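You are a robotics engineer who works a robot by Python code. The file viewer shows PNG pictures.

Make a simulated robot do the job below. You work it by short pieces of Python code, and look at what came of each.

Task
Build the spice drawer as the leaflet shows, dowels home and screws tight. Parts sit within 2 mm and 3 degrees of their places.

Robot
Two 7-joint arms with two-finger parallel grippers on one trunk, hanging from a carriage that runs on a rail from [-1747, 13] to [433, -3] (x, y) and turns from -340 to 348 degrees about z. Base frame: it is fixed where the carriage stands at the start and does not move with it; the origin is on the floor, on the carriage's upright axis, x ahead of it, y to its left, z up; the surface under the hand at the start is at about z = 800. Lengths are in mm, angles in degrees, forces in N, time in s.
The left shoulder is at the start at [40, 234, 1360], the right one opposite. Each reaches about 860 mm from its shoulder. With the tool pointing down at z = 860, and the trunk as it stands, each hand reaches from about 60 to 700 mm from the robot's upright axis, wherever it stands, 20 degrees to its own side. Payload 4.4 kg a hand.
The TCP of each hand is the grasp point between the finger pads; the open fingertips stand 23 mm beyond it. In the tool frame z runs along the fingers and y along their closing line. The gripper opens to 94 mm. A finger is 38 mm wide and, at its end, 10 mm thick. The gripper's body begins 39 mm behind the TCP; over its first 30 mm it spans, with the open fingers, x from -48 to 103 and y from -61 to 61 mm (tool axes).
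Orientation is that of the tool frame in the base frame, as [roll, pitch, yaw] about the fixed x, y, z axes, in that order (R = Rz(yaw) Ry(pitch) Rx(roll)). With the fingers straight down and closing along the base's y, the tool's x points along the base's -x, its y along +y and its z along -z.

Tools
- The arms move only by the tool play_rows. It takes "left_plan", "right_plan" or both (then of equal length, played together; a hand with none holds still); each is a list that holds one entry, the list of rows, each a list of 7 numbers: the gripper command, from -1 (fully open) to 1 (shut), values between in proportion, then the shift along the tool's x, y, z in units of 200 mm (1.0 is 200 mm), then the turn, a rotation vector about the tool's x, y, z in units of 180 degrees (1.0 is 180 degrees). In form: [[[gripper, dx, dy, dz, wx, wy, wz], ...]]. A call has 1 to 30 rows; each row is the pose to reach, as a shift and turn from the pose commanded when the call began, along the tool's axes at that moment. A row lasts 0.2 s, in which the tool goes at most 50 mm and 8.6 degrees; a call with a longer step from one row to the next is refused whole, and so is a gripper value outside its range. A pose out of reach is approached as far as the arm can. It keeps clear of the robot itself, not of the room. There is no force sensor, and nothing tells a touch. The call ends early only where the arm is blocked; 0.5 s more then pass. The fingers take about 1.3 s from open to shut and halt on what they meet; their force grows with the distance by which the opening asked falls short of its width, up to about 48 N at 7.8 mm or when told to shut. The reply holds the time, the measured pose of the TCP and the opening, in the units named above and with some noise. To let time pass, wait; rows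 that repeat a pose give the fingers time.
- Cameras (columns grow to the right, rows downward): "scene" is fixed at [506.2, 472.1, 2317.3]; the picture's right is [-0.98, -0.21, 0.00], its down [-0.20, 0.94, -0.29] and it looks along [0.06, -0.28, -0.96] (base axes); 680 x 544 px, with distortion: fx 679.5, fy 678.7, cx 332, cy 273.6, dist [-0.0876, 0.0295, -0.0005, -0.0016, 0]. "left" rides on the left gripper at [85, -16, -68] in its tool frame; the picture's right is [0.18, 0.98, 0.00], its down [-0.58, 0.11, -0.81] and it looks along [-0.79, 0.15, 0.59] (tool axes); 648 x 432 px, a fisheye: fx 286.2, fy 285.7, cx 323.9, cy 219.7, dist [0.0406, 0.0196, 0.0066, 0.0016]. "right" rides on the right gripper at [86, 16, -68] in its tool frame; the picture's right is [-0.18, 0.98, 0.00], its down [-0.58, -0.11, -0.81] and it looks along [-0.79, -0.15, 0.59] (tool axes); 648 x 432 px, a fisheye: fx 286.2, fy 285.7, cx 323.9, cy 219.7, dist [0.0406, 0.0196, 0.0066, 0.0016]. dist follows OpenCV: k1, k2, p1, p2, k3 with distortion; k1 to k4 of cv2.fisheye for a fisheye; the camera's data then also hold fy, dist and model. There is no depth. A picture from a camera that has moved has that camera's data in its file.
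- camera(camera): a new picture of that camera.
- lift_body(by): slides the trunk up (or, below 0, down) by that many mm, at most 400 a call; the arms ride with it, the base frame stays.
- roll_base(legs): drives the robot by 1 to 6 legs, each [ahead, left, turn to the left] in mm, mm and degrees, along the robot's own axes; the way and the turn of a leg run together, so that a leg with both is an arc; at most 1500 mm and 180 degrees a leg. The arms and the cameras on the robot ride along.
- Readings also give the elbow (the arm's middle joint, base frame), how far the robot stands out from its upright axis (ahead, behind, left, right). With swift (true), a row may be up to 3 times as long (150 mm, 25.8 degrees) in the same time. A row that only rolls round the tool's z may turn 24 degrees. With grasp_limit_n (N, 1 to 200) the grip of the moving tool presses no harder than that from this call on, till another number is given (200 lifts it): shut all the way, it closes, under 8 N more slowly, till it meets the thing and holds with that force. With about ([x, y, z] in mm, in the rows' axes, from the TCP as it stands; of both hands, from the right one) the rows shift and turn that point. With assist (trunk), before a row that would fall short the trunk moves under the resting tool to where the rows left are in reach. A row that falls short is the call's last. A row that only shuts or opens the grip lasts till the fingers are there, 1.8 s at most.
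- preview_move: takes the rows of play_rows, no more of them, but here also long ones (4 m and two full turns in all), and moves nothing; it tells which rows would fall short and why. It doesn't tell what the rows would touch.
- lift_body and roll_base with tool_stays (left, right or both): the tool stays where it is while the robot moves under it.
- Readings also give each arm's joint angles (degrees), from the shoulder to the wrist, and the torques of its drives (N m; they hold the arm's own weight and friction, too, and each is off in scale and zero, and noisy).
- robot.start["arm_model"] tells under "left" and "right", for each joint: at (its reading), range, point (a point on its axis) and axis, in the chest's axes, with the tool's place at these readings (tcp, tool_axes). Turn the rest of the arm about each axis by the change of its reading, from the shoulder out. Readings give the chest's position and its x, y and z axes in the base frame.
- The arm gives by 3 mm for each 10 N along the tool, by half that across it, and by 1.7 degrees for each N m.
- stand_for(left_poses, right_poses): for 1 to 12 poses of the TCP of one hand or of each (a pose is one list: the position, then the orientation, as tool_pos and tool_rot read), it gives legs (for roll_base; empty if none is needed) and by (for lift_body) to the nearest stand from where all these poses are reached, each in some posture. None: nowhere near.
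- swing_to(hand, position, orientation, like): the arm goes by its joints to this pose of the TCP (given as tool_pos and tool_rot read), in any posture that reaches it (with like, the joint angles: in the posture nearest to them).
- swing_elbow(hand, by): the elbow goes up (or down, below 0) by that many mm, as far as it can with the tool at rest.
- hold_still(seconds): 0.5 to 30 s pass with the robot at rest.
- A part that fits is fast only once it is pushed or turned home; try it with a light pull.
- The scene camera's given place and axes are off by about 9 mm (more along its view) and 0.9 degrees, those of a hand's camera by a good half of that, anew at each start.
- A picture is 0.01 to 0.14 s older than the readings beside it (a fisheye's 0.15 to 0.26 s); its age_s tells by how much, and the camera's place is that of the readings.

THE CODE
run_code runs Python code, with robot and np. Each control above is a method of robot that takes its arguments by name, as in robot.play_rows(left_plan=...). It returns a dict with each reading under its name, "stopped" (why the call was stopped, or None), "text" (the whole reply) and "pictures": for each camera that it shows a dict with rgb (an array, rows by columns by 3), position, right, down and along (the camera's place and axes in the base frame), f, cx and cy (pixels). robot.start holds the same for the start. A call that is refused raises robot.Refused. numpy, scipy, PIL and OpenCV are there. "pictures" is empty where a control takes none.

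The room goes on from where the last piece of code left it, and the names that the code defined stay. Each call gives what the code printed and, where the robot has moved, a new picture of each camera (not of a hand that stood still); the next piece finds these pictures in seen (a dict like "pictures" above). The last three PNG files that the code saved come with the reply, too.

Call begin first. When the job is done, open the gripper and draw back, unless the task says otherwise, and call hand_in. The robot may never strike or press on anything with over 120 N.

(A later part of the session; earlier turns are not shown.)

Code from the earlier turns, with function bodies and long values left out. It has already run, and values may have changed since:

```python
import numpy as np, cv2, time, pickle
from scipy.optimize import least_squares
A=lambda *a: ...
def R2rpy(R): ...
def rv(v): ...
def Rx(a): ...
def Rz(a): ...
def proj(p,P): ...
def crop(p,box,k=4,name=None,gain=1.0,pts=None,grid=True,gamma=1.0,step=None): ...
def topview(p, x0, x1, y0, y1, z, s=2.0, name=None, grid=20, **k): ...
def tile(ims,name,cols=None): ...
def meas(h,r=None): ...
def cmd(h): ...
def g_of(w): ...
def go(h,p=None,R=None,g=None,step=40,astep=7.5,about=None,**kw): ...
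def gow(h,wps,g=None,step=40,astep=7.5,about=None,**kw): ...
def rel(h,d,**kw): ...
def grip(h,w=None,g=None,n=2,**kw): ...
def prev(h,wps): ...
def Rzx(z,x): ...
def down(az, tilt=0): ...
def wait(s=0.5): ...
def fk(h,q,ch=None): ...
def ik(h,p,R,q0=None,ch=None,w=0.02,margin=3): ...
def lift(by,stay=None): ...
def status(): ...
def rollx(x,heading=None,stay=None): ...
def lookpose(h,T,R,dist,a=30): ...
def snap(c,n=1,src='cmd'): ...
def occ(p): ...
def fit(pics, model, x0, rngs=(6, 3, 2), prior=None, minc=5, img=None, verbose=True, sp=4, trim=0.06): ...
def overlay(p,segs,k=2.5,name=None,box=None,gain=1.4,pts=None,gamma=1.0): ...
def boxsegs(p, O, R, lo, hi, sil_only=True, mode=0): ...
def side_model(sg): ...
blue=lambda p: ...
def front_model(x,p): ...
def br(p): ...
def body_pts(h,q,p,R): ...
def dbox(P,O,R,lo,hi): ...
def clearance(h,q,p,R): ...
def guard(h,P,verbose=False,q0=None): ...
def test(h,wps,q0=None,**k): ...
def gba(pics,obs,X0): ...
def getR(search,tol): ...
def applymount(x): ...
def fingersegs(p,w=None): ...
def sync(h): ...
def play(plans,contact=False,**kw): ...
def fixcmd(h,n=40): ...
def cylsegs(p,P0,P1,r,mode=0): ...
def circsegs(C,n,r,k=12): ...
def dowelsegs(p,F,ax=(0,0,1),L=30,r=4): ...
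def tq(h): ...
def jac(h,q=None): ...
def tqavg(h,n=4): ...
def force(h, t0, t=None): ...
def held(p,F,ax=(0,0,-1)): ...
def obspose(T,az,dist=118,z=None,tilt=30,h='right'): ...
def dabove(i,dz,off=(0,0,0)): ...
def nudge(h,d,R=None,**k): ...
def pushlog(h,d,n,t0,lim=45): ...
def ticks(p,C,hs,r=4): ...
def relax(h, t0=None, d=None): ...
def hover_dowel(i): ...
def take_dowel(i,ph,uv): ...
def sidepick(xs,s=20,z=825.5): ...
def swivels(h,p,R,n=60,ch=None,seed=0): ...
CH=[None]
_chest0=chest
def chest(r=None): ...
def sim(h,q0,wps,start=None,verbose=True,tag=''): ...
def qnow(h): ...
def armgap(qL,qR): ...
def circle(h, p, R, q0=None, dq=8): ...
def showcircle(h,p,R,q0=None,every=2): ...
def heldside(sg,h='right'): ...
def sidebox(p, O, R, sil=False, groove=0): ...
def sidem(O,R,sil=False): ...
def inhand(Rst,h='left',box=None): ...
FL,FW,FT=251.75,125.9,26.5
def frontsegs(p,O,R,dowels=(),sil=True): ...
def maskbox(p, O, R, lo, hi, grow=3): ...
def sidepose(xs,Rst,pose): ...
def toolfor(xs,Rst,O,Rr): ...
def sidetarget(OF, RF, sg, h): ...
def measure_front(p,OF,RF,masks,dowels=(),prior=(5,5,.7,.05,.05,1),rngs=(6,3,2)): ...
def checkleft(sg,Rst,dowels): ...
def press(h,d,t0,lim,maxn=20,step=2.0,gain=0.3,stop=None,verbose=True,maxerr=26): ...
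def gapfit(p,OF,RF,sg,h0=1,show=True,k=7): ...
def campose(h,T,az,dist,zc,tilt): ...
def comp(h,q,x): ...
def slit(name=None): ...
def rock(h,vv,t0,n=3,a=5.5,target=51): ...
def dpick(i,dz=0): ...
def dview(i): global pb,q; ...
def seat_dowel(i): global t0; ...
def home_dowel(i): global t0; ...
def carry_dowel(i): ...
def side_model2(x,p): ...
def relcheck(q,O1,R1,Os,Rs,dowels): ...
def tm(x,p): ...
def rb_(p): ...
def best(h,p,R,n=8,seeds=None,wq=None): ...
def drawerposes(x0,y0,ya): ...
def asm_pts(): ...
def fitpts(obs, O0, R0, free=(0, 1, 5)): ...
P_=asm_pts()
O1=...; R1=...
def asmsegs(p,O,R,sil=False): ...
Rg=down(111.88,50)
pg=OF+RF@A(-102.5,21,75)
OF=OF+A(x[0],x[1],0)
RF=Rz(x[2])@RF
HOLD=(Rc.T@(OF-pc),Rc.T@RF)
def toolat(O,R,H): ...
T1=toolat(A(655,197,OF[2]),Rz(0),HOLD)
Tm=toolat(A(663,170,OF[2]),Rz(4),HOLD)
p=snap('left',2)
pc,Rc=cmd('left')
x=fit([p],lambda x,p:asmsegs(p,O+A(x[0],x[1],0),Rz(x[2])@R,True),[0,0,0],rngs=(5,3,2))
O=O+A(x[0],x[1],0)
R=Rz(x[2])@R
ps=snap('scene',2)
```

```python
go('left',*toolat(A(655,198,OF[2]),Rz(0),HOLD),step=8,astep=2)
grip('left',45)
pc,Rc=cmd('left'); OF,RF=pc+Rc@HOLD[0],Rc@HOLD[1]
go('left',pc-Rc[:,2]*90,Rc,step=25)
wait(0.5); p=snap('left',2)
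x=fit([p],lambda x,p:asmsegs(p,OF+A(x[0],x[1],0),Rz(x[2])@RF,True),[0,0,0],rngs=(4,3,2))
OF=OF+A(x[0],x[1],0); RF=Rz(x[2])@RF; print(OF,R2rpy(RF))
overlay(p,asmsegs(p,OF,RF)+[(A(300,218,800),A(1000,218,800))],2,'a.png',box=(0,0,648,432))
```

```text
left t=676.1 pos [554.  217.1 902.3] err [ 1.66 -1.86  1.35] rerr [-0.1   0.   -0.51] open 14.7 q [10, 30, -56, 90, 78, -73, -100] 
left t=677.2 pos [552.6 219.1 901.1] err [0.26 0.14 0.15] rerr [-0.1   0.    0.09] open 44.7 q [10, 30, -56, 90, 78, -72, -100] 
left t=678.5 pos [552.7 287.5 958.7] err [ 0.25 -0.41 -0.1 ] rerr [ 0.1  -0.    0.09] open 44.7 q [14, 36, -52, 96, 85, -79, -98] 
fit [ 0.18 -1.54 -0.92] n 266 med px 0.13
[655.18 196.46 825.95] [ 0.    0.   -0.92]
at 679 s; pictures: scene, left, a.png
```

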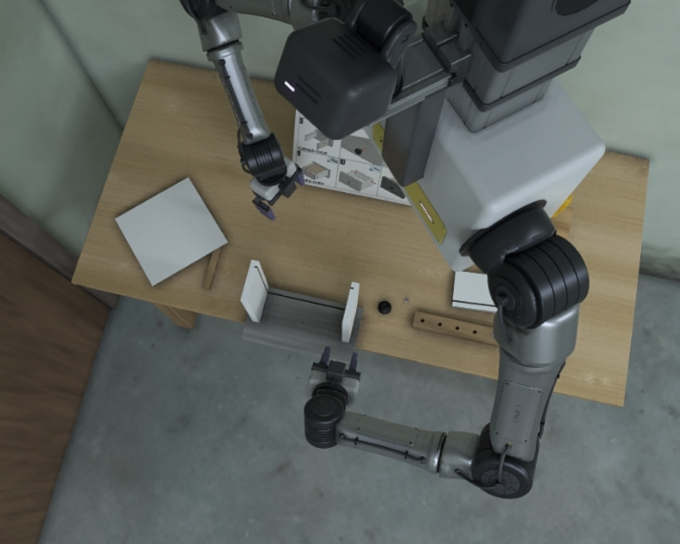

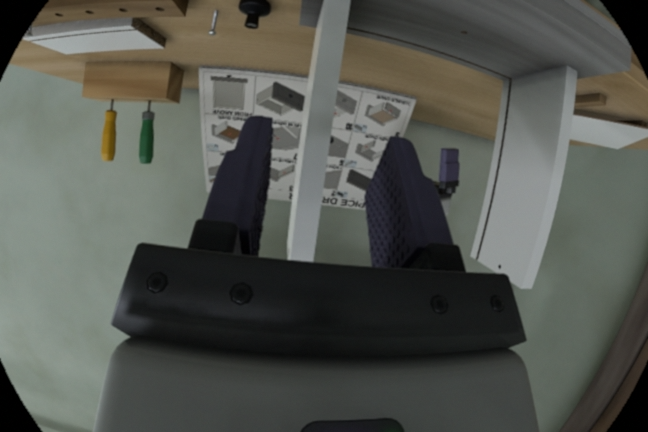

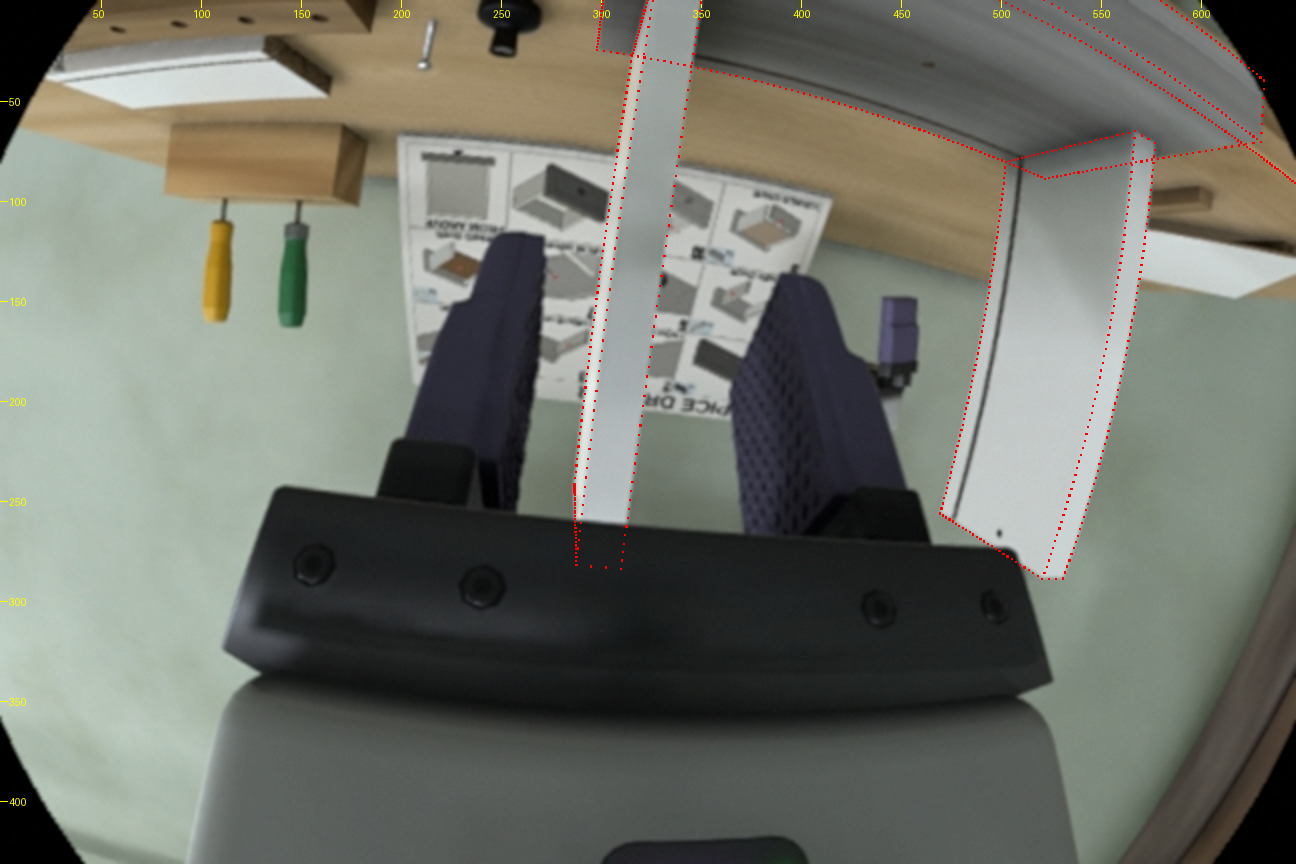

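```python
def hyp(X,hd,z): CH[0]=(A(X+1.2,-4.3,z),Rz(hd))
Z=A(0,0,1)
def upR(ya):  # drawer upright, rear direction ya: columns u,v,w
    w=Rz(ya)@A(1,0,0); return np.array([np.cross(Z,w),Z,w]).T
GL=A(0,46,-13.25)
for sx in (-1,1):
  Rl=Rzx(A(0,-1,0),A(sx,0,0))
  for X,hd,z in [(430,41,1340),(430,41,1280),(430,55,1320),(430,30,1340)]:
    hyp(X,hd,z); pg=OF+RF@GL; Rg=RF@Rl
    print('---',sx,X,hd,z)
    rs=np.random.RandomState(0); S=[]
    for k in range(10):
        q,e=ik('left',pg,Rg,A(20,30,-60,70,0,-60,0)+A(30,20,35,20,110,60,110)*rs.randn(7),w=0.01,margin=5)
        if e<1.5: S.append(q)
    for q in sorted(S,key=lambda q:q[5])[::2]: print('  ',q.round().astype(int).tolist(),fk('left',q)[2][3].round(),'%.0f %s %s'%clearance('left',q,pg,Rg))
CH[0]=None
```

```text
--- -1 430 41 1340
   [17, 4, -27, 48, 91, -110, -30] [406. 296. 991.] 49 body table
   [18, 5, -30, 48, 95, -108, -30] [405. 304. 992.] 49 body table
   [31, 15, -73, 48, 133, -91, -37] [ 413.  379. 1027.] 49 body table
--- -1 430 41 1280
   [13, 7, -26, 67, 97, -110, -15] [371. 294. 922.] 49 body table
   [14, 8, -29, 67, 99, -108, -15] [368. 303. 924.] 49 body table
   [31, 23, -72, 67, 134, -85, -27] [377. 413. 979.] 49 body table
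--- -1 430 55 1320
   [28, -5, -45, 34, 97, -110, -33] [ 417.  293. 1004.] 49 body table
   [28, -5, -45, 34, 97, -110, -33] [ 417.  293. 1004.] 49 body table
   [37, 0, -79, 34, 130, -100, -37] [ 420.  333. 1024.] 49 body table
--- -1 430 30 1340
   [8, 8, -14, 60, 91, -110, -26] [396. 297. 976.] 49 body table
   [9, 13, -24, 60, 100, -104, -27] [390. 324. 982.] 49 body table
   [24, 26, -67, 60, 136, -85, -37] [ 411.  416. 1027.] 49 body table
   [56, 19, -141, 60, -159, -77, -71] [ 544.  448. 1116.] 49 body table
   [56, 19, -141, 60, -159, -77, -71] [ 544.  448. 1116.] 49 body table
--- 1 430 41 1340
   [19, 6, -35, 48, 99, -106, 150] [403. 313. 995.] 49 body table
   [40, 15, -98, 48, 155, -85, 134] [ 439.  406. 1055.] 49 body table
--- 1 430 41 1280
   [22, 18, -52, 67, 118, -95, 160] [364. 368. 949.] 49 body table
   [47, 23, -102, 67, 159, -76, 140] [ 421.  456. 1031.] 49 body table
--- 1 430 55 1320
   [28, -5, -45, 34, 97, -110, 147] [ 417.  293. 1004.] 49 body table
   [42, 0, -97, 34, 147, -96, 138] [ 429.  348. 1039.] 49 body table
--- 1 430 30 1340
   [13, 19, -38, 59, 112, -97, 151] [390. 359. 994.] 49 body table
   [56, 19, -141, 59, -159, -78, 109] [ 544.  448. 1116.] 49 body table
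   [37, 28, -96, 59, 159, -78, 132] [ 452.  450. 1062.] 49 body table
   [23, 26, -66, 59, -45, 85, -37] [ 410.  414. 1025.] 49 body table
at 679 s; pictures: none, as the robot has not moved
```

```python
Rl=Rzx(A(0,-1,0),A(-1,0,0)); pg=OF+RF@GL; Rg=RF@Rl
HOLD=(Rg.T@(OF-pg),Rg.T@RF)
def upT(x,y,z,ya): return toolat(A(x,y,z),upR(ya),HOLD)
R1=Rx(90)@Rg
print(R1.round(2))
W=[(pg+A(0,90,0),Rg),(pg,Rg),(pg+A(0,0,50),Rg),(A(670,330,920),Rx(30)@Rg),(A(700,350,1000),R1)]
W2=[(A(700,350,1000),upT(0,0,0,ya)[1]) for ya in (225,180,113)]+[upT(720,112,930,113),upT(720,112,863.5,113)]
qL=qnow('left')
for X,hd,z in [(430,30,1340),(430,30,1300),(430,41,1320)]:
    c0,Rc0=_chest0(); hyp(X,hd,z); print('---',X,hd,z)
    q=sim('left',qL,[(A(600,400,900),down(100,70))]+W+W2)
CH[0]=None
```

```text
[[-1.    0.   -0.02]
 [ 0.    1.   -0.  ]
 [ 0.02 -0.   -1.  ]]
--- 430 30 1340
 left [600. 400. 900.] q [9, 46, -33, 86, 116, -84, -107] elb [ 278.  476. 1075.] clr 126 body/table e 0 mg 31
 left [656. 332. 813.] q [25, 24, -52, 45, 126, -102, -38] elb [ 426.  414. 1029.] clr 139 body/table e 0 mg 13
 left [656. 242. 813.] q [18, 23, -53, 60, 124, -90, -32] elb [ 398.  390. 1009.] clr 49 body/table e 0 mg 19
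 left [656. 242. 863.] q [17, 28, -52, 74, 126, -86, -24] elb [ 372.  413. 1019.] clr 54 body/table e 0 mg 29
 left [670. 330. 920.] q [26, 43, -53, 92, 108, -78, -6] elb [ 358.  495. 1085.] clr 97 body/table e 0 mg 33
 left [ 700.  350. 1000.] q [45, 41, -66, 118, 58, -98, 37] elb [ 428.  526. 1139.] clr 202 body/table e 0 mg 17
 left [ 700.  350. 1000.] q [51, 43, -73, 118, 60, -93, -5] elb [ 433.  538. 1161.] clr 243 body/table e 0 mg 18
 left [ 700.  350. 1000.] q [56, 44, -80, 118, 62, -89, -48] elb [ 440.  547. 1182.] clr 248 body/table e 0 mg 23
 left [ 700.  350. 1000.] q [63, 45, -89, 118, 65, -84, -112] elb [ 451.  556. 1211.] clr 243 body/table e 0 mg 26
 left [725. 100. 976.] q [56, 10, -93, 112, 56, -94, -85] elb [ 601.  402. 1131.] clr 201 body/table e 0 mg 21
 left [725. 100. 910.] q [52, 10, -98, 105, 50, -87, -88] elb [ 585.  394. 1106.] clr 134 body/table e 0 mg 24
--- 430 30 1300
 left [600. 400. 900.] q [8, 49, -31, 93, 119, -83, -102] elb [ 267.  488. 1051.] clr 113 body/table e 0 mg 32
 left [656. 332. 813.] q [23, 30, -52, 59, 130, -97, -31] elb [396. 439. 999.] clr 139 body/table e 0 mg 18
 left [656. 242. 813.] q [18, 28, -54, 71, 127, -86, -26] elb [378. 414. 980.] clr 49 body/table e 0 mg 24
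 left [656. 242. 863.] q [18, 33, -53, 83, 128, -82, -19] elb [360. 434. 992.] clr 54 body/table e 0 mg 33
 left [670. 330. 920.] q [29, 46, -54, 98, 111, -77, -1] elb [ 355.  511. 1065.] clr 97 body/table e 0 mg 36
 left [ 700.  350. 1000.] q [51, 43, -67, 121, 64, -100, 40] elb [ 438.  538. 1124.] clr 202 body/table e 0 mg 15
 left [ 700.  350. 1000.] q [56, 44, -73, 121, 65, -95, -3] elb [ 440.  548. 1144.] clr 243 body/table e 0 mg 16
 left [ 700.  350. 1000.] q [60, 45, -78, 121, 67, -92, -46] elb [ 445.  555. 1162.] clr 248 body/table e 0 mg 20
 left [ 700.  350. 1000.] q [66, 46, -86, 121, 69, -88, -111] elb [ 452.  562. 1187.] clr 243 body/table e 0 mg 23
 left [725. 100. 976.] q [60, 9, -91, 116, 61, -97, -82] elb [ 615.  407. 1113.] clr 201 body/table e 0 mg 18
 left [725. 100. 910.] q [56, 10, -96, 110, 54, -91, -85] elb [ 598.  401. 1087.] clr 134 body/table e 0 mg 21
--- 430 41 1320
 left [600. 400. 900.] q [21, 36, -40, 82, 111, -92, -102] elb [ 275.  444. 1037.] clr 136 body/table e 0 mg 23
 left [656. 332. 813.] q [33, 14, -55, 37, 120, -107, -37] elb [ 427.  387. 1018.] clr 139 body/table e 0 mg 8
 left [656. 242. 813.] q [24, 15, -56, 55, 119, -96, -29] elb [388. 362. 991.] clr 49 body/table e 0 mg 14
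 left [656. 242. 863.] q [23, 20, -55, 69, 121, -92, -19] elb [361. 380. 995.] clr 54 body/table e 0 mg 23
 left [670. 330. 920.] q [34, 31, -57, 86, 105, -87, -4] elb [ 350.  460. 1053.] clr 97 body/table e 0 mg 26
 left [ 700.  350. 1000.] q [53, 29, -71, 111, 60, -100, 33] elb [ 415.  501. 1124.] clr 202 body/table e 0 mg 15
 left [ 700.  350. 1000.] q [58, 31, -78, 111, 63, -95, -10] elb [ 418.  515. 1149.] clr 243 body/table e 0 mg 16
 left [ 700.  350. 1000.] q [63, 32, -84, 111, 66, -90, -53] elb [ 423.  524. 1172.] clr 248 body/table e 0 mg 21
 left [ 700.  350. 1000.] q [70, 32, -92, 111, 69, -85, -117] elb [ 432.  534. 1204.] clr 243 body/table e 0 mg 26
 left [725. 100. 976.] q [62, 0, -97, 107, 61, -92, -89] elb [ 576.  391. 1139.] clr 201 body/table e 0 mg 23
 left [725. 100. 910.] q [57, 0, -102, 101, 55, -86, -93] elb [ 562.  380. 1111.] clr 134 body/table e 0 mg 23
at 679 s; pictures: none, as the robot has not moved
```

```python
DP=drawerposes(720,112,113); _,pk,Rk=DP['knob']
hyp(430,30,1410); print(pk); b=best('right',pk,Rk); print(b)
showcircle('right',pk,Rk,b[1],2)
CH[0]=None
print('now')
Rp=Rzx(Rz(70)@A(1,0,-1.0),Z)
q=sim('right',qnow('right'),[(A(850,-30,1050),None),(A(950,100,1150),down(20,-20)),(A(960,200,1180),Rp)])
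for hd,z in [(41,1467),(30,1330)]:
    hyp(430,hd,z); p_,R_,J=fk('right',q); print(hd,z,p_,J[3],clearance('right',q,p_,R_))
CH[0]=None
```

```text
[742.68  58.58 864.82]
(np.float64(76.1482916261491), array([  43.51,   40.49, -115.11,   91.26, -143.03,  -19.93,   -0.18]), (np.float64(55.18114117007326), 'body', 'table'))
   [60, 29, -144, 91, -105, -36, -23] [ 907. -194. 1219.] 55 body/table mg 3
   [53, 36, -131, 91, -119, -28, -17] [ 892. -238. 1202.] 55 body/table mg 16
   [46, 39, -120, 91, -135, -22, -6] [ 875. -269. 1187.] 55 body/table mg 27
   [41, 41, -111, 91, -151, -19, 6] [ 858. -289. 1175.] 49 elbow/wall mg 13
now
 right [ 850.  -30. 1050.] q [59, 69, -104, 125, 61, -57, -51] elb [ 939. -317. 1374.] clr 21 elbow/wall e 0 mg 19
 right [ 950.  100. 1150.] q [78, 55, -105, 121, 50, -74, -83] elb [ 980. -217. 1408.] clr 41 elbow/wall e 0 mg 19
 right [ 960.  200. 1180.] q [81, 53, -108, 115, 30, -39, -116] elb [ 983. -204. 1417.] clr 123 elbow/wall e 0 mg 23
41 1467 [ 961.45  197.47 1180.9 ] [ 984.04 -206.92 1417.84] (np.float64(131.07595431116064), 'elbow', 'wall')
30 1330 [ 990.21   92.59 1043.9 ] [ 935.22 -308.69 1280.84] (np.float64(29.312175798647843), 'elbow', 'wall')
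at 679 s; pictures: none, as the robot has not moved
```

```python
Rp=down(10,-25)
WR=[(A(880,10,960),down(345,0)),(A(960,130,1030),down(0,-15)),(A(980,260,1130),Rp)]
q=sim('right',qnow('right'),WR)
for hd,z in [(41,1467),(30,1330)]:
    hyp(430,hd,z); p_,R_,J=fk('right',q); print(hd,z,p_,J[3],clearance('right',q,p_,R_))
CH[0]=None
prev('right',WR);
```

```text
right [880.  10. 960.] q [56, 54, -109, 108, 51, -56, -54] elb [ 950. -239. 1322.] clr 64 elbow/wall e 0 mg 30
 right [ 960.  130. 1030.] q [69, 43, -108, 100, 51, -67, -67] elb [ 972. -148. 1350.] clr 128 elbow/wall e 0 mg 38
 right [ 980.  260. 1130.] q [79, 29, -105, 91, 54, -74, -76] elb [ 969.  -52. 1394.] clr 220 upper/wall e 0 mg 40
41 1467 [ 981.56  257.44 1130.9 ] [ 970.03  -54.42 1395.12] (np.float64(237.25512495881367), 'upper', 'wall')
30 1330 [1021.39  147.62  993.9 ] [ 950.57 -156.31 1258.12] (np.float64(181.69093174046856), 'elbow', 'wall')
every row is in reach
at 679 s; pictures: scene
```

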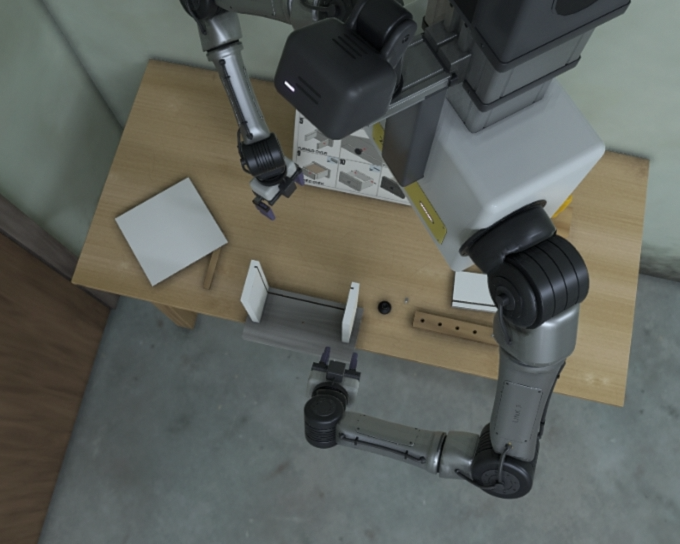

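```python
gow('right',WR[:2]); wait(0.5); pb1=snap('right',2)
go('right',*WR[2]); wait(0.5); pb2=snap('right',2)
go('left',A(560,440,1030),down(105,65))
rollx(430,30)
lift(1335-chest()[0][2])
status()
tile([crop(pb1,(0,0,648,432),1.0,gain=1.3),crop(pb2,(0,0,648,432),1.0,gain=1.3)],'a.png')
```

```text
right t=681.3 pos [ 961.6  128.  1029.6] err [ 1.6 -2.  -0.4] rerr [ 0.29 -0.4  -0.32] open 94.0 q [69, 43, -108, 100, 50, -67, -66] 
right t=683.3 pos [ 980.6  258.4 1129.5] err [ 0.6 -1.6 -0.5] rerr [ 0.07 -0.39 -0.2 ] open 94.0 q [80, 30, -106, 92, 54, -74, -75] 
left t=685.2 pos [ 559.   440.4 1031.9] err [-1.   0.4  1.9] rerr [-0.03  0.12 -0.07] open 44.7 q [19, 42, -38, 82, 110, -89, -104] 
robot [428.4, -4.8, 30.5] chest [429.1, -3.0, 1466.1] None
chest [430.1, -3.8, 1334.2] None
left t=688.8 pos [641.2 406.7 900.1] err [0. 0. 0.] rerr [0. 0. 0.] open 44.7 q [19, 42, -37, 81, 110, -89, -104] 
   elbow [329.4, 481.4, 1065.1] tq [11.25, 8.98, 7.59, 5.5, 0.53, -0.44, 0.18]
right t=688.8 pos [1019.9  150.   999.8] err [0. 0. 0.] rerr [0. 0. 0.] open 94.0 q [80, 30, -106, 92, 54, -74, -75] 
   elbow [952.4, -157.8, 1262.0] tq [17.58, -2.81, 6.3, -0.66, -0.45, -0.24, -0.33]
robot [428.4, -4.8, 30.5] chest [430.1, -3.8, 1334.2]
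at 689 s; pictures: scene, right, left, a.png
```

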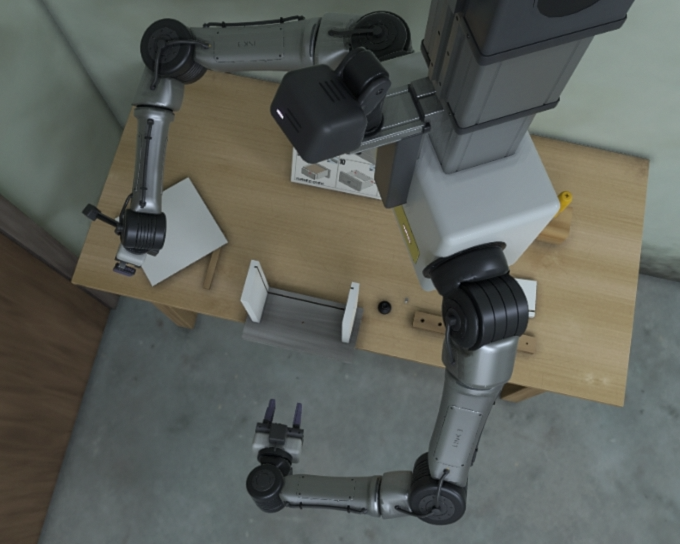

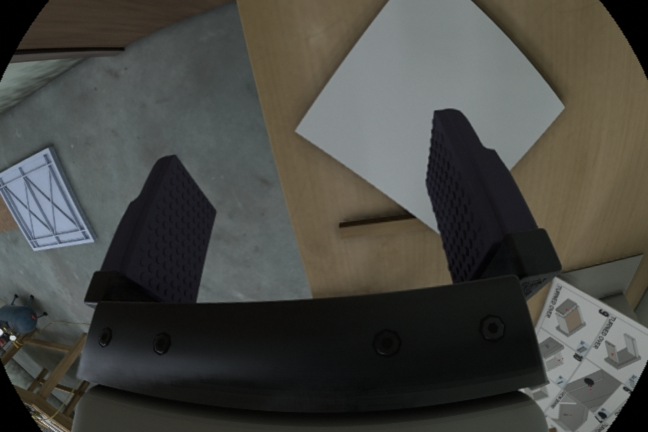

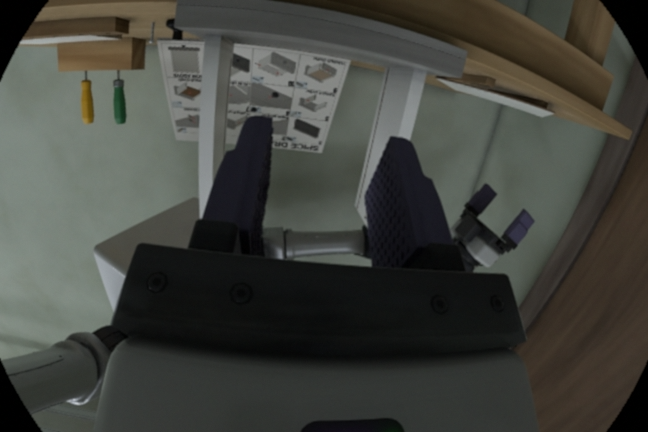

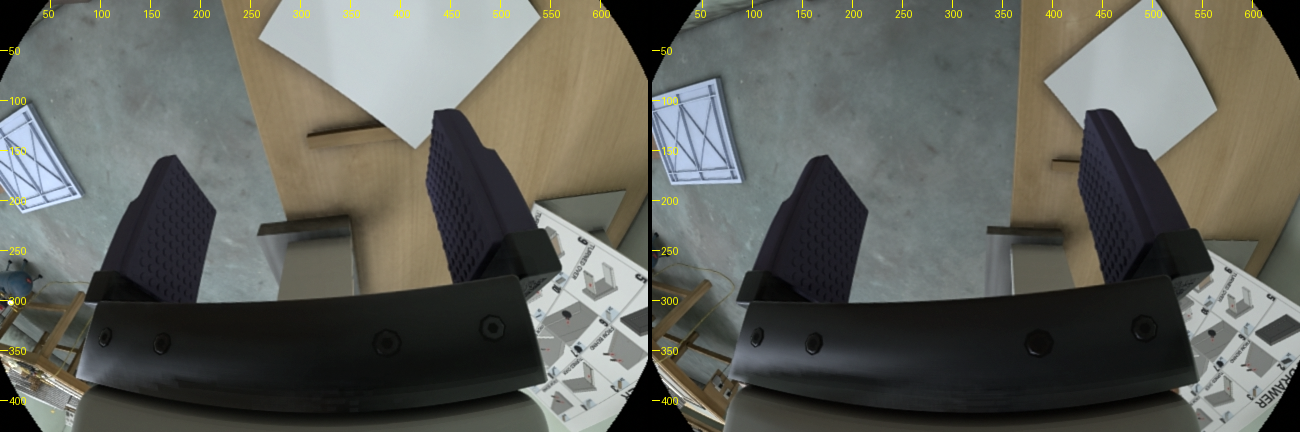

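```python
GL=A(0,51,-13.25); pg=OF+RF@GL; Rg=RF@Rl
W=[(pg+A(0,110,20),Rg),(pg+A(0,70,0),Rg)]
sim('left',qnow('left'),W); prev('left',W)
go('left',*W[0],g=g_of(56)); go('left',*W[1]); 
wait(0.5); p=snap('left',2)
overlay(p,asmsegs(p,OF,RF)+[(A(300,218,800),A(1000,218,800))],2,'a.png',box=(0,0,648,432)); status()
```

```text
left [656. 357. 833.] q [26, 27, -50, 49, 126, -103, -35] elb [ 415.  431. 1032.] clr 164 body/table e 0 mg 12
 left [656. 317. 813.] q [23, 24, -51, 50, 125, -100, -36] elb [ 414.  412. 1019.] clr 124 body/table e 0 mg 15
every row is in reach
left t=691.9 pos [656.6 356.7 831. ] err [ 0.6  -0.75 -1.7 ] rerr [-0.3   0.    0.02] open 55.7 q [25, 26, -49, 48, 126, -104, -35] 
left t=692.7 pos [655.9 318.7 812.8] err [-0.1   1.25  0.1 ] rerr [-0.2  -0.1   0.02] open 55.7 q [24, 24, -52, 49, 126, -100, -36] 
left t=693.2 pos [655.8 318.9 812.8] err [-0.2   1.45  0.1 ] rerr [-0.   -0.1   0.02] open 55.7 q [24, 24, -52, 49, 126, -100, -36] 
   elbow [416.0, 414.6, 1017.8] tq [12.33, 5.38, 5.29, 4.99, 0.51, -0.74, 0.28]
right t=693.2 pos [1020.2  148.6  997.9] err [ 0.3 -1.4 -1.9] rerr [-0.09  0.   -0.04] open 94.0 q [80, 30, -106, 92, 54, -74, -75] 
   elbow [946.5, -154.7, 1263.7] tq [18.87, -2.57, 7.71, 0.08, -0.41, -0.28, -0.28]
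robot [428.4, -4.8, 30.5] chest [430.0, -3.8, 1334.1]
at 693 s; pictures: scene, left, a.png
```

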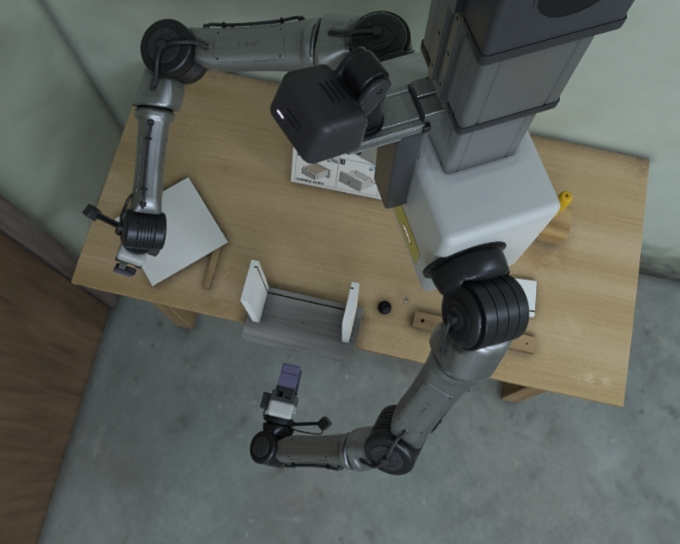

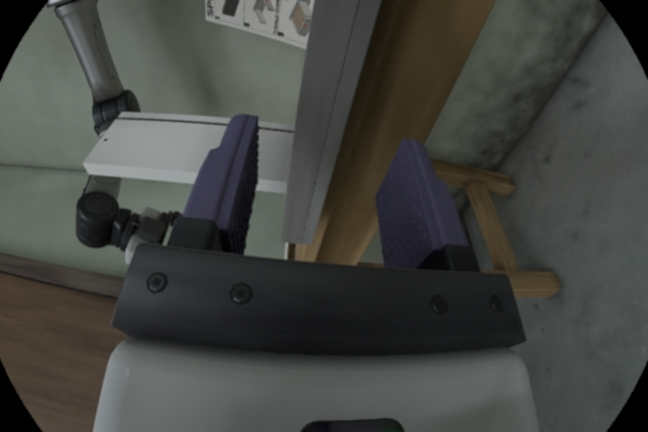

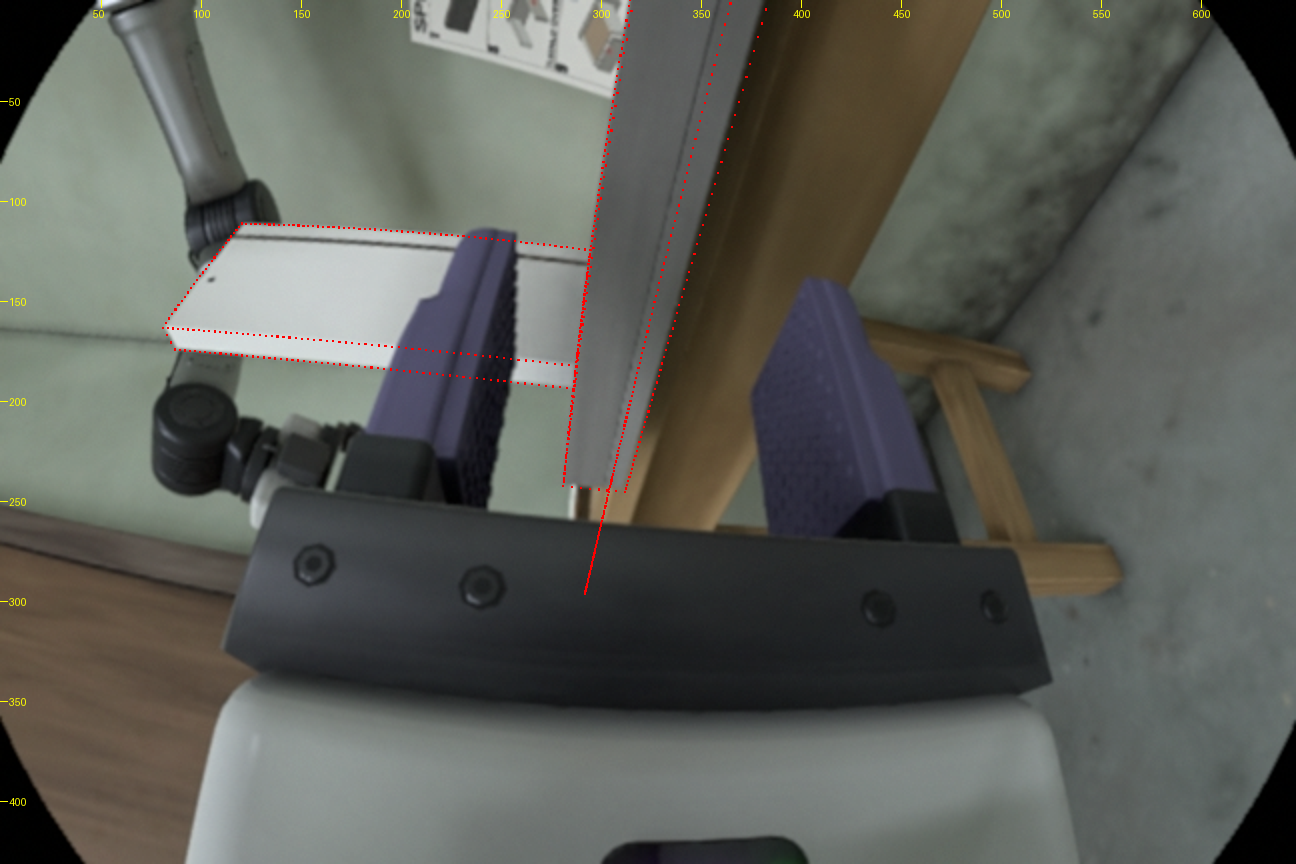

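```python
go('left',pg+A(0,20,0),Rg,step=20)
go('left',pg,Rg,step=8); wait(0.5); pa=snap('left',2)
grip('left',g=1); wait(0.5); pb=snap('left',2)
rel('left',A(0,0,25),step=6); wait(0.5); p=snap('left',2)
pc,Rc=cmd('left'); HOLD=(Rg.T@(OF-pg),Rg.T@RF)
O,R=pc+Rc@HOLD[0],Rc@HOLD[1]
tile([overlay(pb,asmsegs(pb,OF,RF),1.3,box=(0,0,648,432)),overlay(p,asmsegs(p,O,R),1.3,box=(0,0,648,432))],'a.png')
```

```text
left t=694.2 pos [654.4 266.5 810.6] err [-1.6  -0.95 -2.1 ] rerr [-0.   -0.1   0.02] open 55.7 q [20, 24, -52, 58, 124, -93, -33] 
left t=695.2 pos [655.4 247.1 813. ] err [-0.6  -0.35  0.3 ] rerr [-0.3  -0.1   0.02] open 55.7 q [18, 23, -52, 60, 124, -91, -32] 
left t=696.8 pos [655.4 247.3 813.1] err [-0.6  -0.15  0.4 ] rerr [-0.2  -0.1   0.02] open 26.7 q [18, 23, -52, 60, 124, -91, -31] 
left t=698.8 pos [654.5 247.7 835.8] err [-1.5   0.25 -1.9 ] rerr [-0.1   0.2   0.12] open 26.7 q [17, 26, -51, 67, 124, -89, -27]
at 699 s; pictures: scene, left, a.png
```

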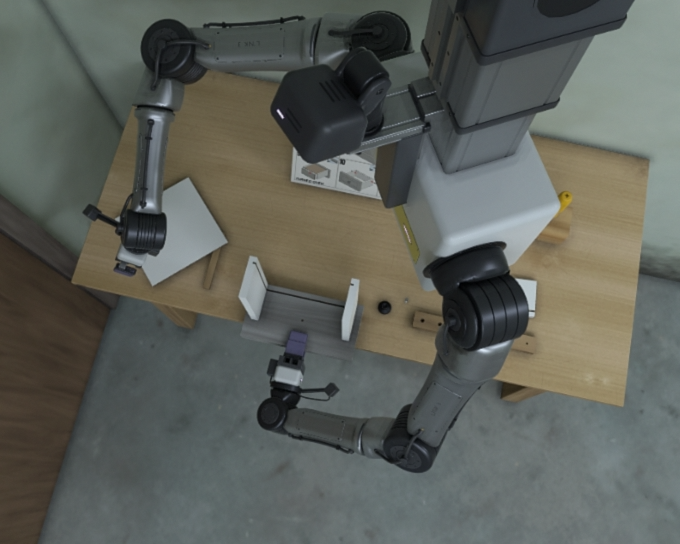

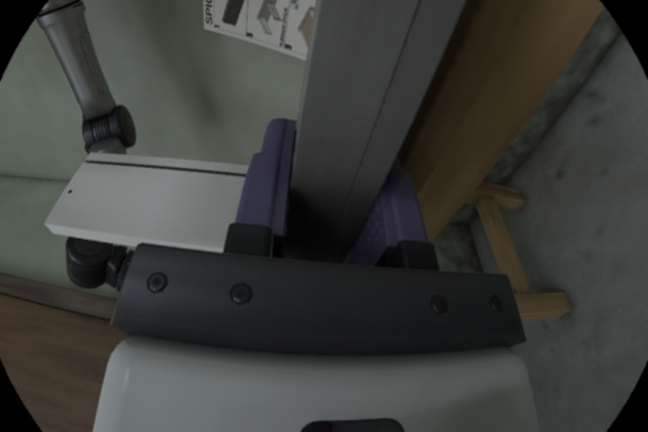

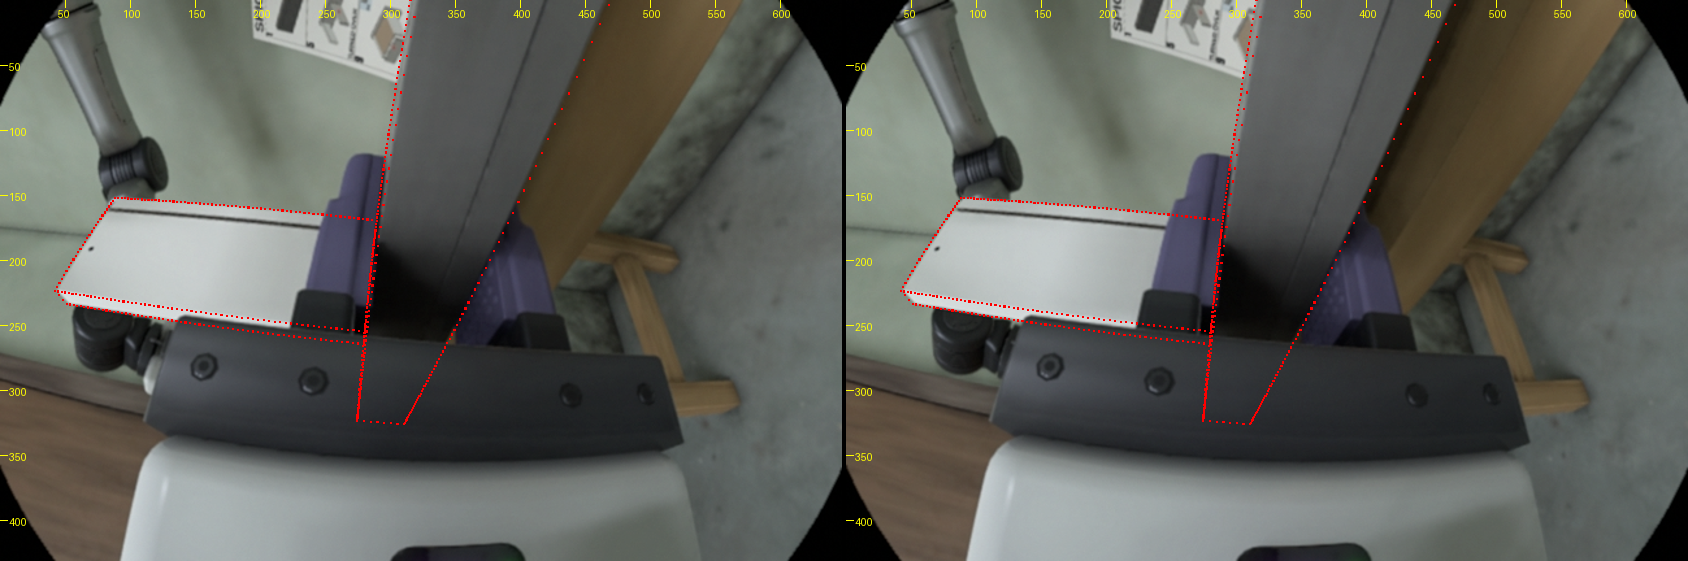

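```python
R1=upT(0,0,0,270)[1]
W=[(A(660,255,880),Rg),(A(680,250,950),Rx(40)@Rg),(A(700,220,980),R1)]
W2=[(A(710,200,980),upT(0,0,0,225)[1]),(A(715,170,980),upT(0,0,0,180)[1]),upT(720,112,920,113),upT(720,112,863.5,113)]
sim('left',qnow('left'),W+W2); prev('left',W+W2)
gow('left',W,step=20,astep=4); wait(0.5); p=snap('left',2)
pc,Rc=cmd('left'); O,R=pc+Rc@HOLD[0],Rc@HOLD[1]
overlay(p,asmsegs(p,O,R),2,'a.png',box=(0,0,648,432))
```

```text
left [660. 255. 880.] q [17, 29, -49, 77, 126, -87, -20] elb [ 366.  420. 1018.] clr 72 body/table e 0 mg 28
 left [680. 250. 950.] q [28, 39, -56, 108, 92, -74, 16] elb [ 375.  484. 1070.] clr 90 body/table e 0 mg 35
 left [700. 220. 980.] q [44, 26, -74, 121, 50, -103, 53] elb [ 488.  463. 1087.] clr 166 body/table e 0 mg 12
 left [710. 200. 980.] q [51, 24, -83, 119, 55, -98, 15] elb [ 523.  467. 1116.] clr 205 body/table e 0 mg 13
 left [715. 170. 980.] q [58, 20, -92, 117, 58, -93, -23] elb [ 562.  459. 1143.] clr 205 body/table e 0 mg 18
 left [725. 100. 971.] q [66, 8, -103, 112, 62, -85, -80] elb [ 628.  409. 1177.] clr 196 body/table e 0 mg 23
 left [725. 100. 914.] q [62, 7, -107, 106, 57, -80, -82] elb [ 618.  400. 1150.] clr 140 body/table e 0 mg 30
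every row is in reach
left t=705.0 pos [699.5 221.3 980.6] err [-0.5  1.3  0.6] rerr [-0.6 -0.1 -0. ] open 26.7 q [47, 27, -78, 121, 53, -100, 55]
at 706 s; pictures: scene, left, a.png
```

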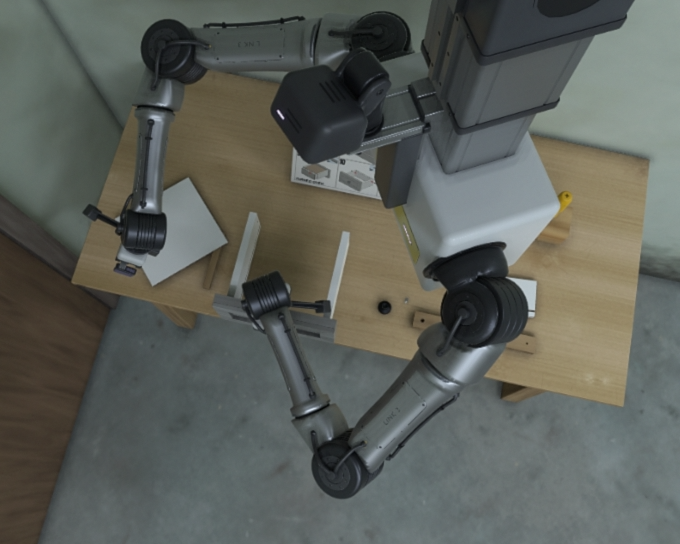

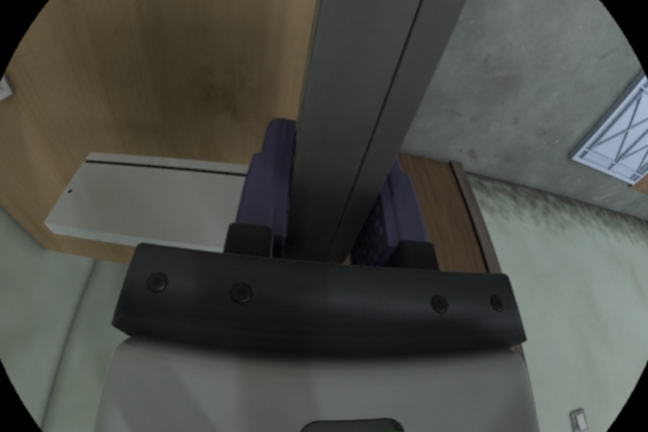

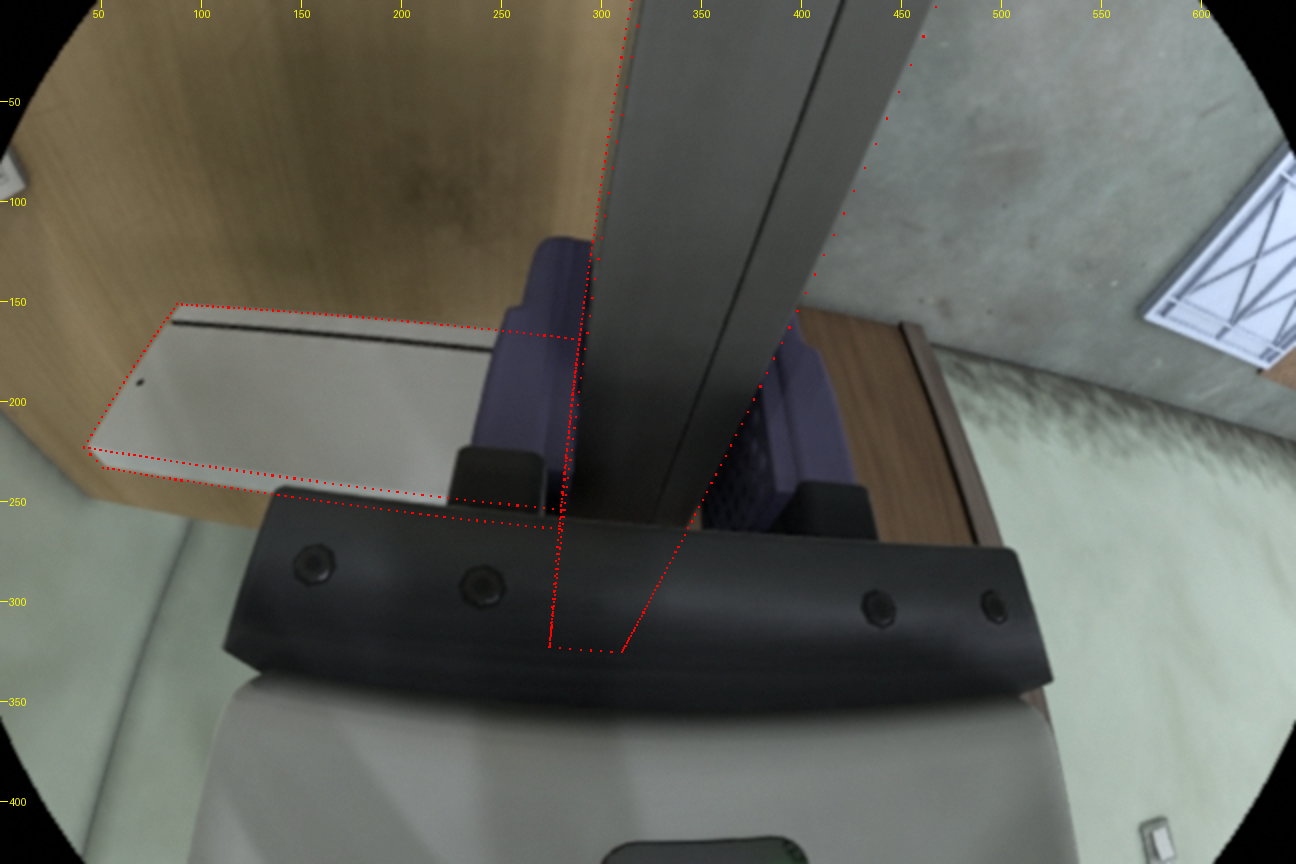

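```python
gow('left',W2[:3],step=20,astep=6)
go('left',*upT(720,112,872,113),step=12); wait(0.5)
t0=tqavg('left',3)
for i in range(7):
    nudge('left',A(0,0,-1.5),quiet=True,contact=True); p_,R_=meas('left'); print(cmd('left')[0][2]-51,p_-cmd('left')[0],force('left',t0).round(1))
    if force('left',t0)[2]<-7: break
```

```text
left t=711.5 pos [725.   99.6 970.1] err [-0.18 -0.2  -0.9 ] rerr [-0.47  0.34  0.1 ] open 26.7 q [68, 7, -105, 112, 64, -82, -78] 
left t=712.7 pos [723.7  98.1 923.3] err [-1.48 -1.7   0.3 ] rerr [-0.17  0.15  0.  ] open 26.7 q [64, 7, -108, 107, 59, -78, -80] 
870.5 [-0.48 -0.9   0.2 ] [ 0.2 -0.4 -1.4  0.1 -0.  -0. ]
869.0 [-0.38 -1.6  -0.1 ] [ 0.5 -1.7 -1.5  0.3  0.   0. ]
867.5 [-0.88 -1.   -1.  ] [-0.8  0.2  0.3  0.  -0.2  0.1]
866.0 [-0.98  0.2  -1.1 ] [-0.4  1.4  0.7 -0.2 -0.  -0. ]
864.5 [-0.18  0.6  -0.2 ] [ 1.1 -2.1 -2.7  0.3  0.4 -0. ]
863.0 [0.42 0.1  0.5 ] [ 1.2 -0.3 -4.  -0.3  1.  -0.1]
861.5 [0.32 0.5  1.9 ] [ 2.8 -1.  -8.6  0.2  1.  -0.1]
at 718 s; pictures: scene, left
```

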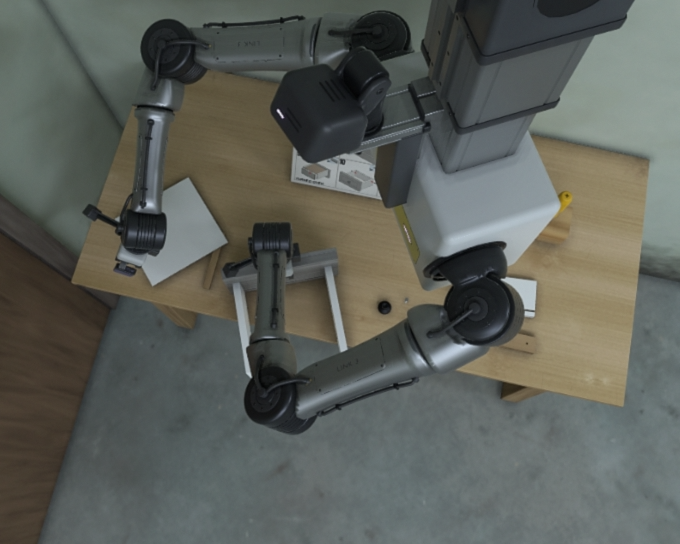

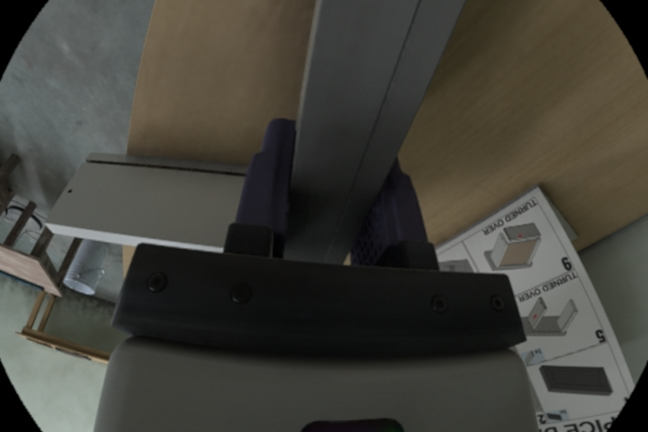

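```python
nudge('left',A(0,0,1.0),contact=True)
grip('left',60)
rel('left',A(0,0,70),step=20)
lift(1410-chest()[0][2])
OD=A(720,112,863.0); RD=upR(113)
a_=RD[:,2]
pics=[]
for az,tilt,dist in [(113,0,230),(140,10,220),(85,10,220)]:
    R=down(az,tilt); tp=lookpose('left',OD+a_*30,R,dist,40); print(tp); test('left',[(tp,R)])
status()
```

```text
left t=718.9 pos [725.5 100.4 914.4] err [0.32 0.6  0.9 ] rerr [ 0.26 -0.11  0.  ] open 26.7 q [64, 7, -109, 106, 58, -78, -80] 
left t=720.1 pos [725.9  99.1 912.5] err [ 0.72 -0.7  -1.  ] rerr [0.24 0.21 0.1 ] open 59.9 q [64, 7, -109, 105, 58, -78, -81] 
left t=721.3 pos [725.  101.3 983.2] err [-0.18  1.5  -0.3 ] rerr [0.18 0.08 0.1 ] open 59.9 q [69, 8, -104, 113, 65, -84, -78] 
chest [429.2, -3.4, 1409.2] None
[673.44 191.93 969.91]
left [ 49.  26. -95. 115.  47. -86.  -5.] elbow [ 503.  467. 1176.] clear (np.float64(194.91451148834767), 'body', 'table')
[646.58 177.78 951.18]
left [ 36.  30. -88. 119.  34. -81.  18.] elbow [ 434.  460. 1135.] clear (np.float64(175.27100028208633), 'body', 'table')
[704.15 212.04 951.18]
left [ 53.  28. -98. 107.  58. -70. -42.] elbow [ 508.  484. 1199.] clear (np.float64(175.27547794811298), 'body', 'table')
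left t=722.7 pos [ 725.    99.8 1057.4] err [0. 0. 0.] rerr [0. 0. 0.] open 59.9 q [70, 7, -104, 113, 65, -83, -78] 
   elbow [638.7, 410.8, 1272.4] tq [16.8, -1.49, 10.14, 4.1, -0.23, -0.32, 0.25]
right t=722.7 pos [1020.4  148.3 1073.4] err [0. 0. 0.] rerr [0. 0. 0.] open 94.0 q [80, 30, -106, 92, 54, -74, -75] 
   elbow [950.8, -153.1, 1340.1] tq [18.65, -1.81, 7.26, -0.57, -0.13, -0.39, -0.24]
robot [428.3, -4.8, 30.5] chest [429.2, -3.4, 1409.2]
at 723 s; pictures: scene, right, left
```

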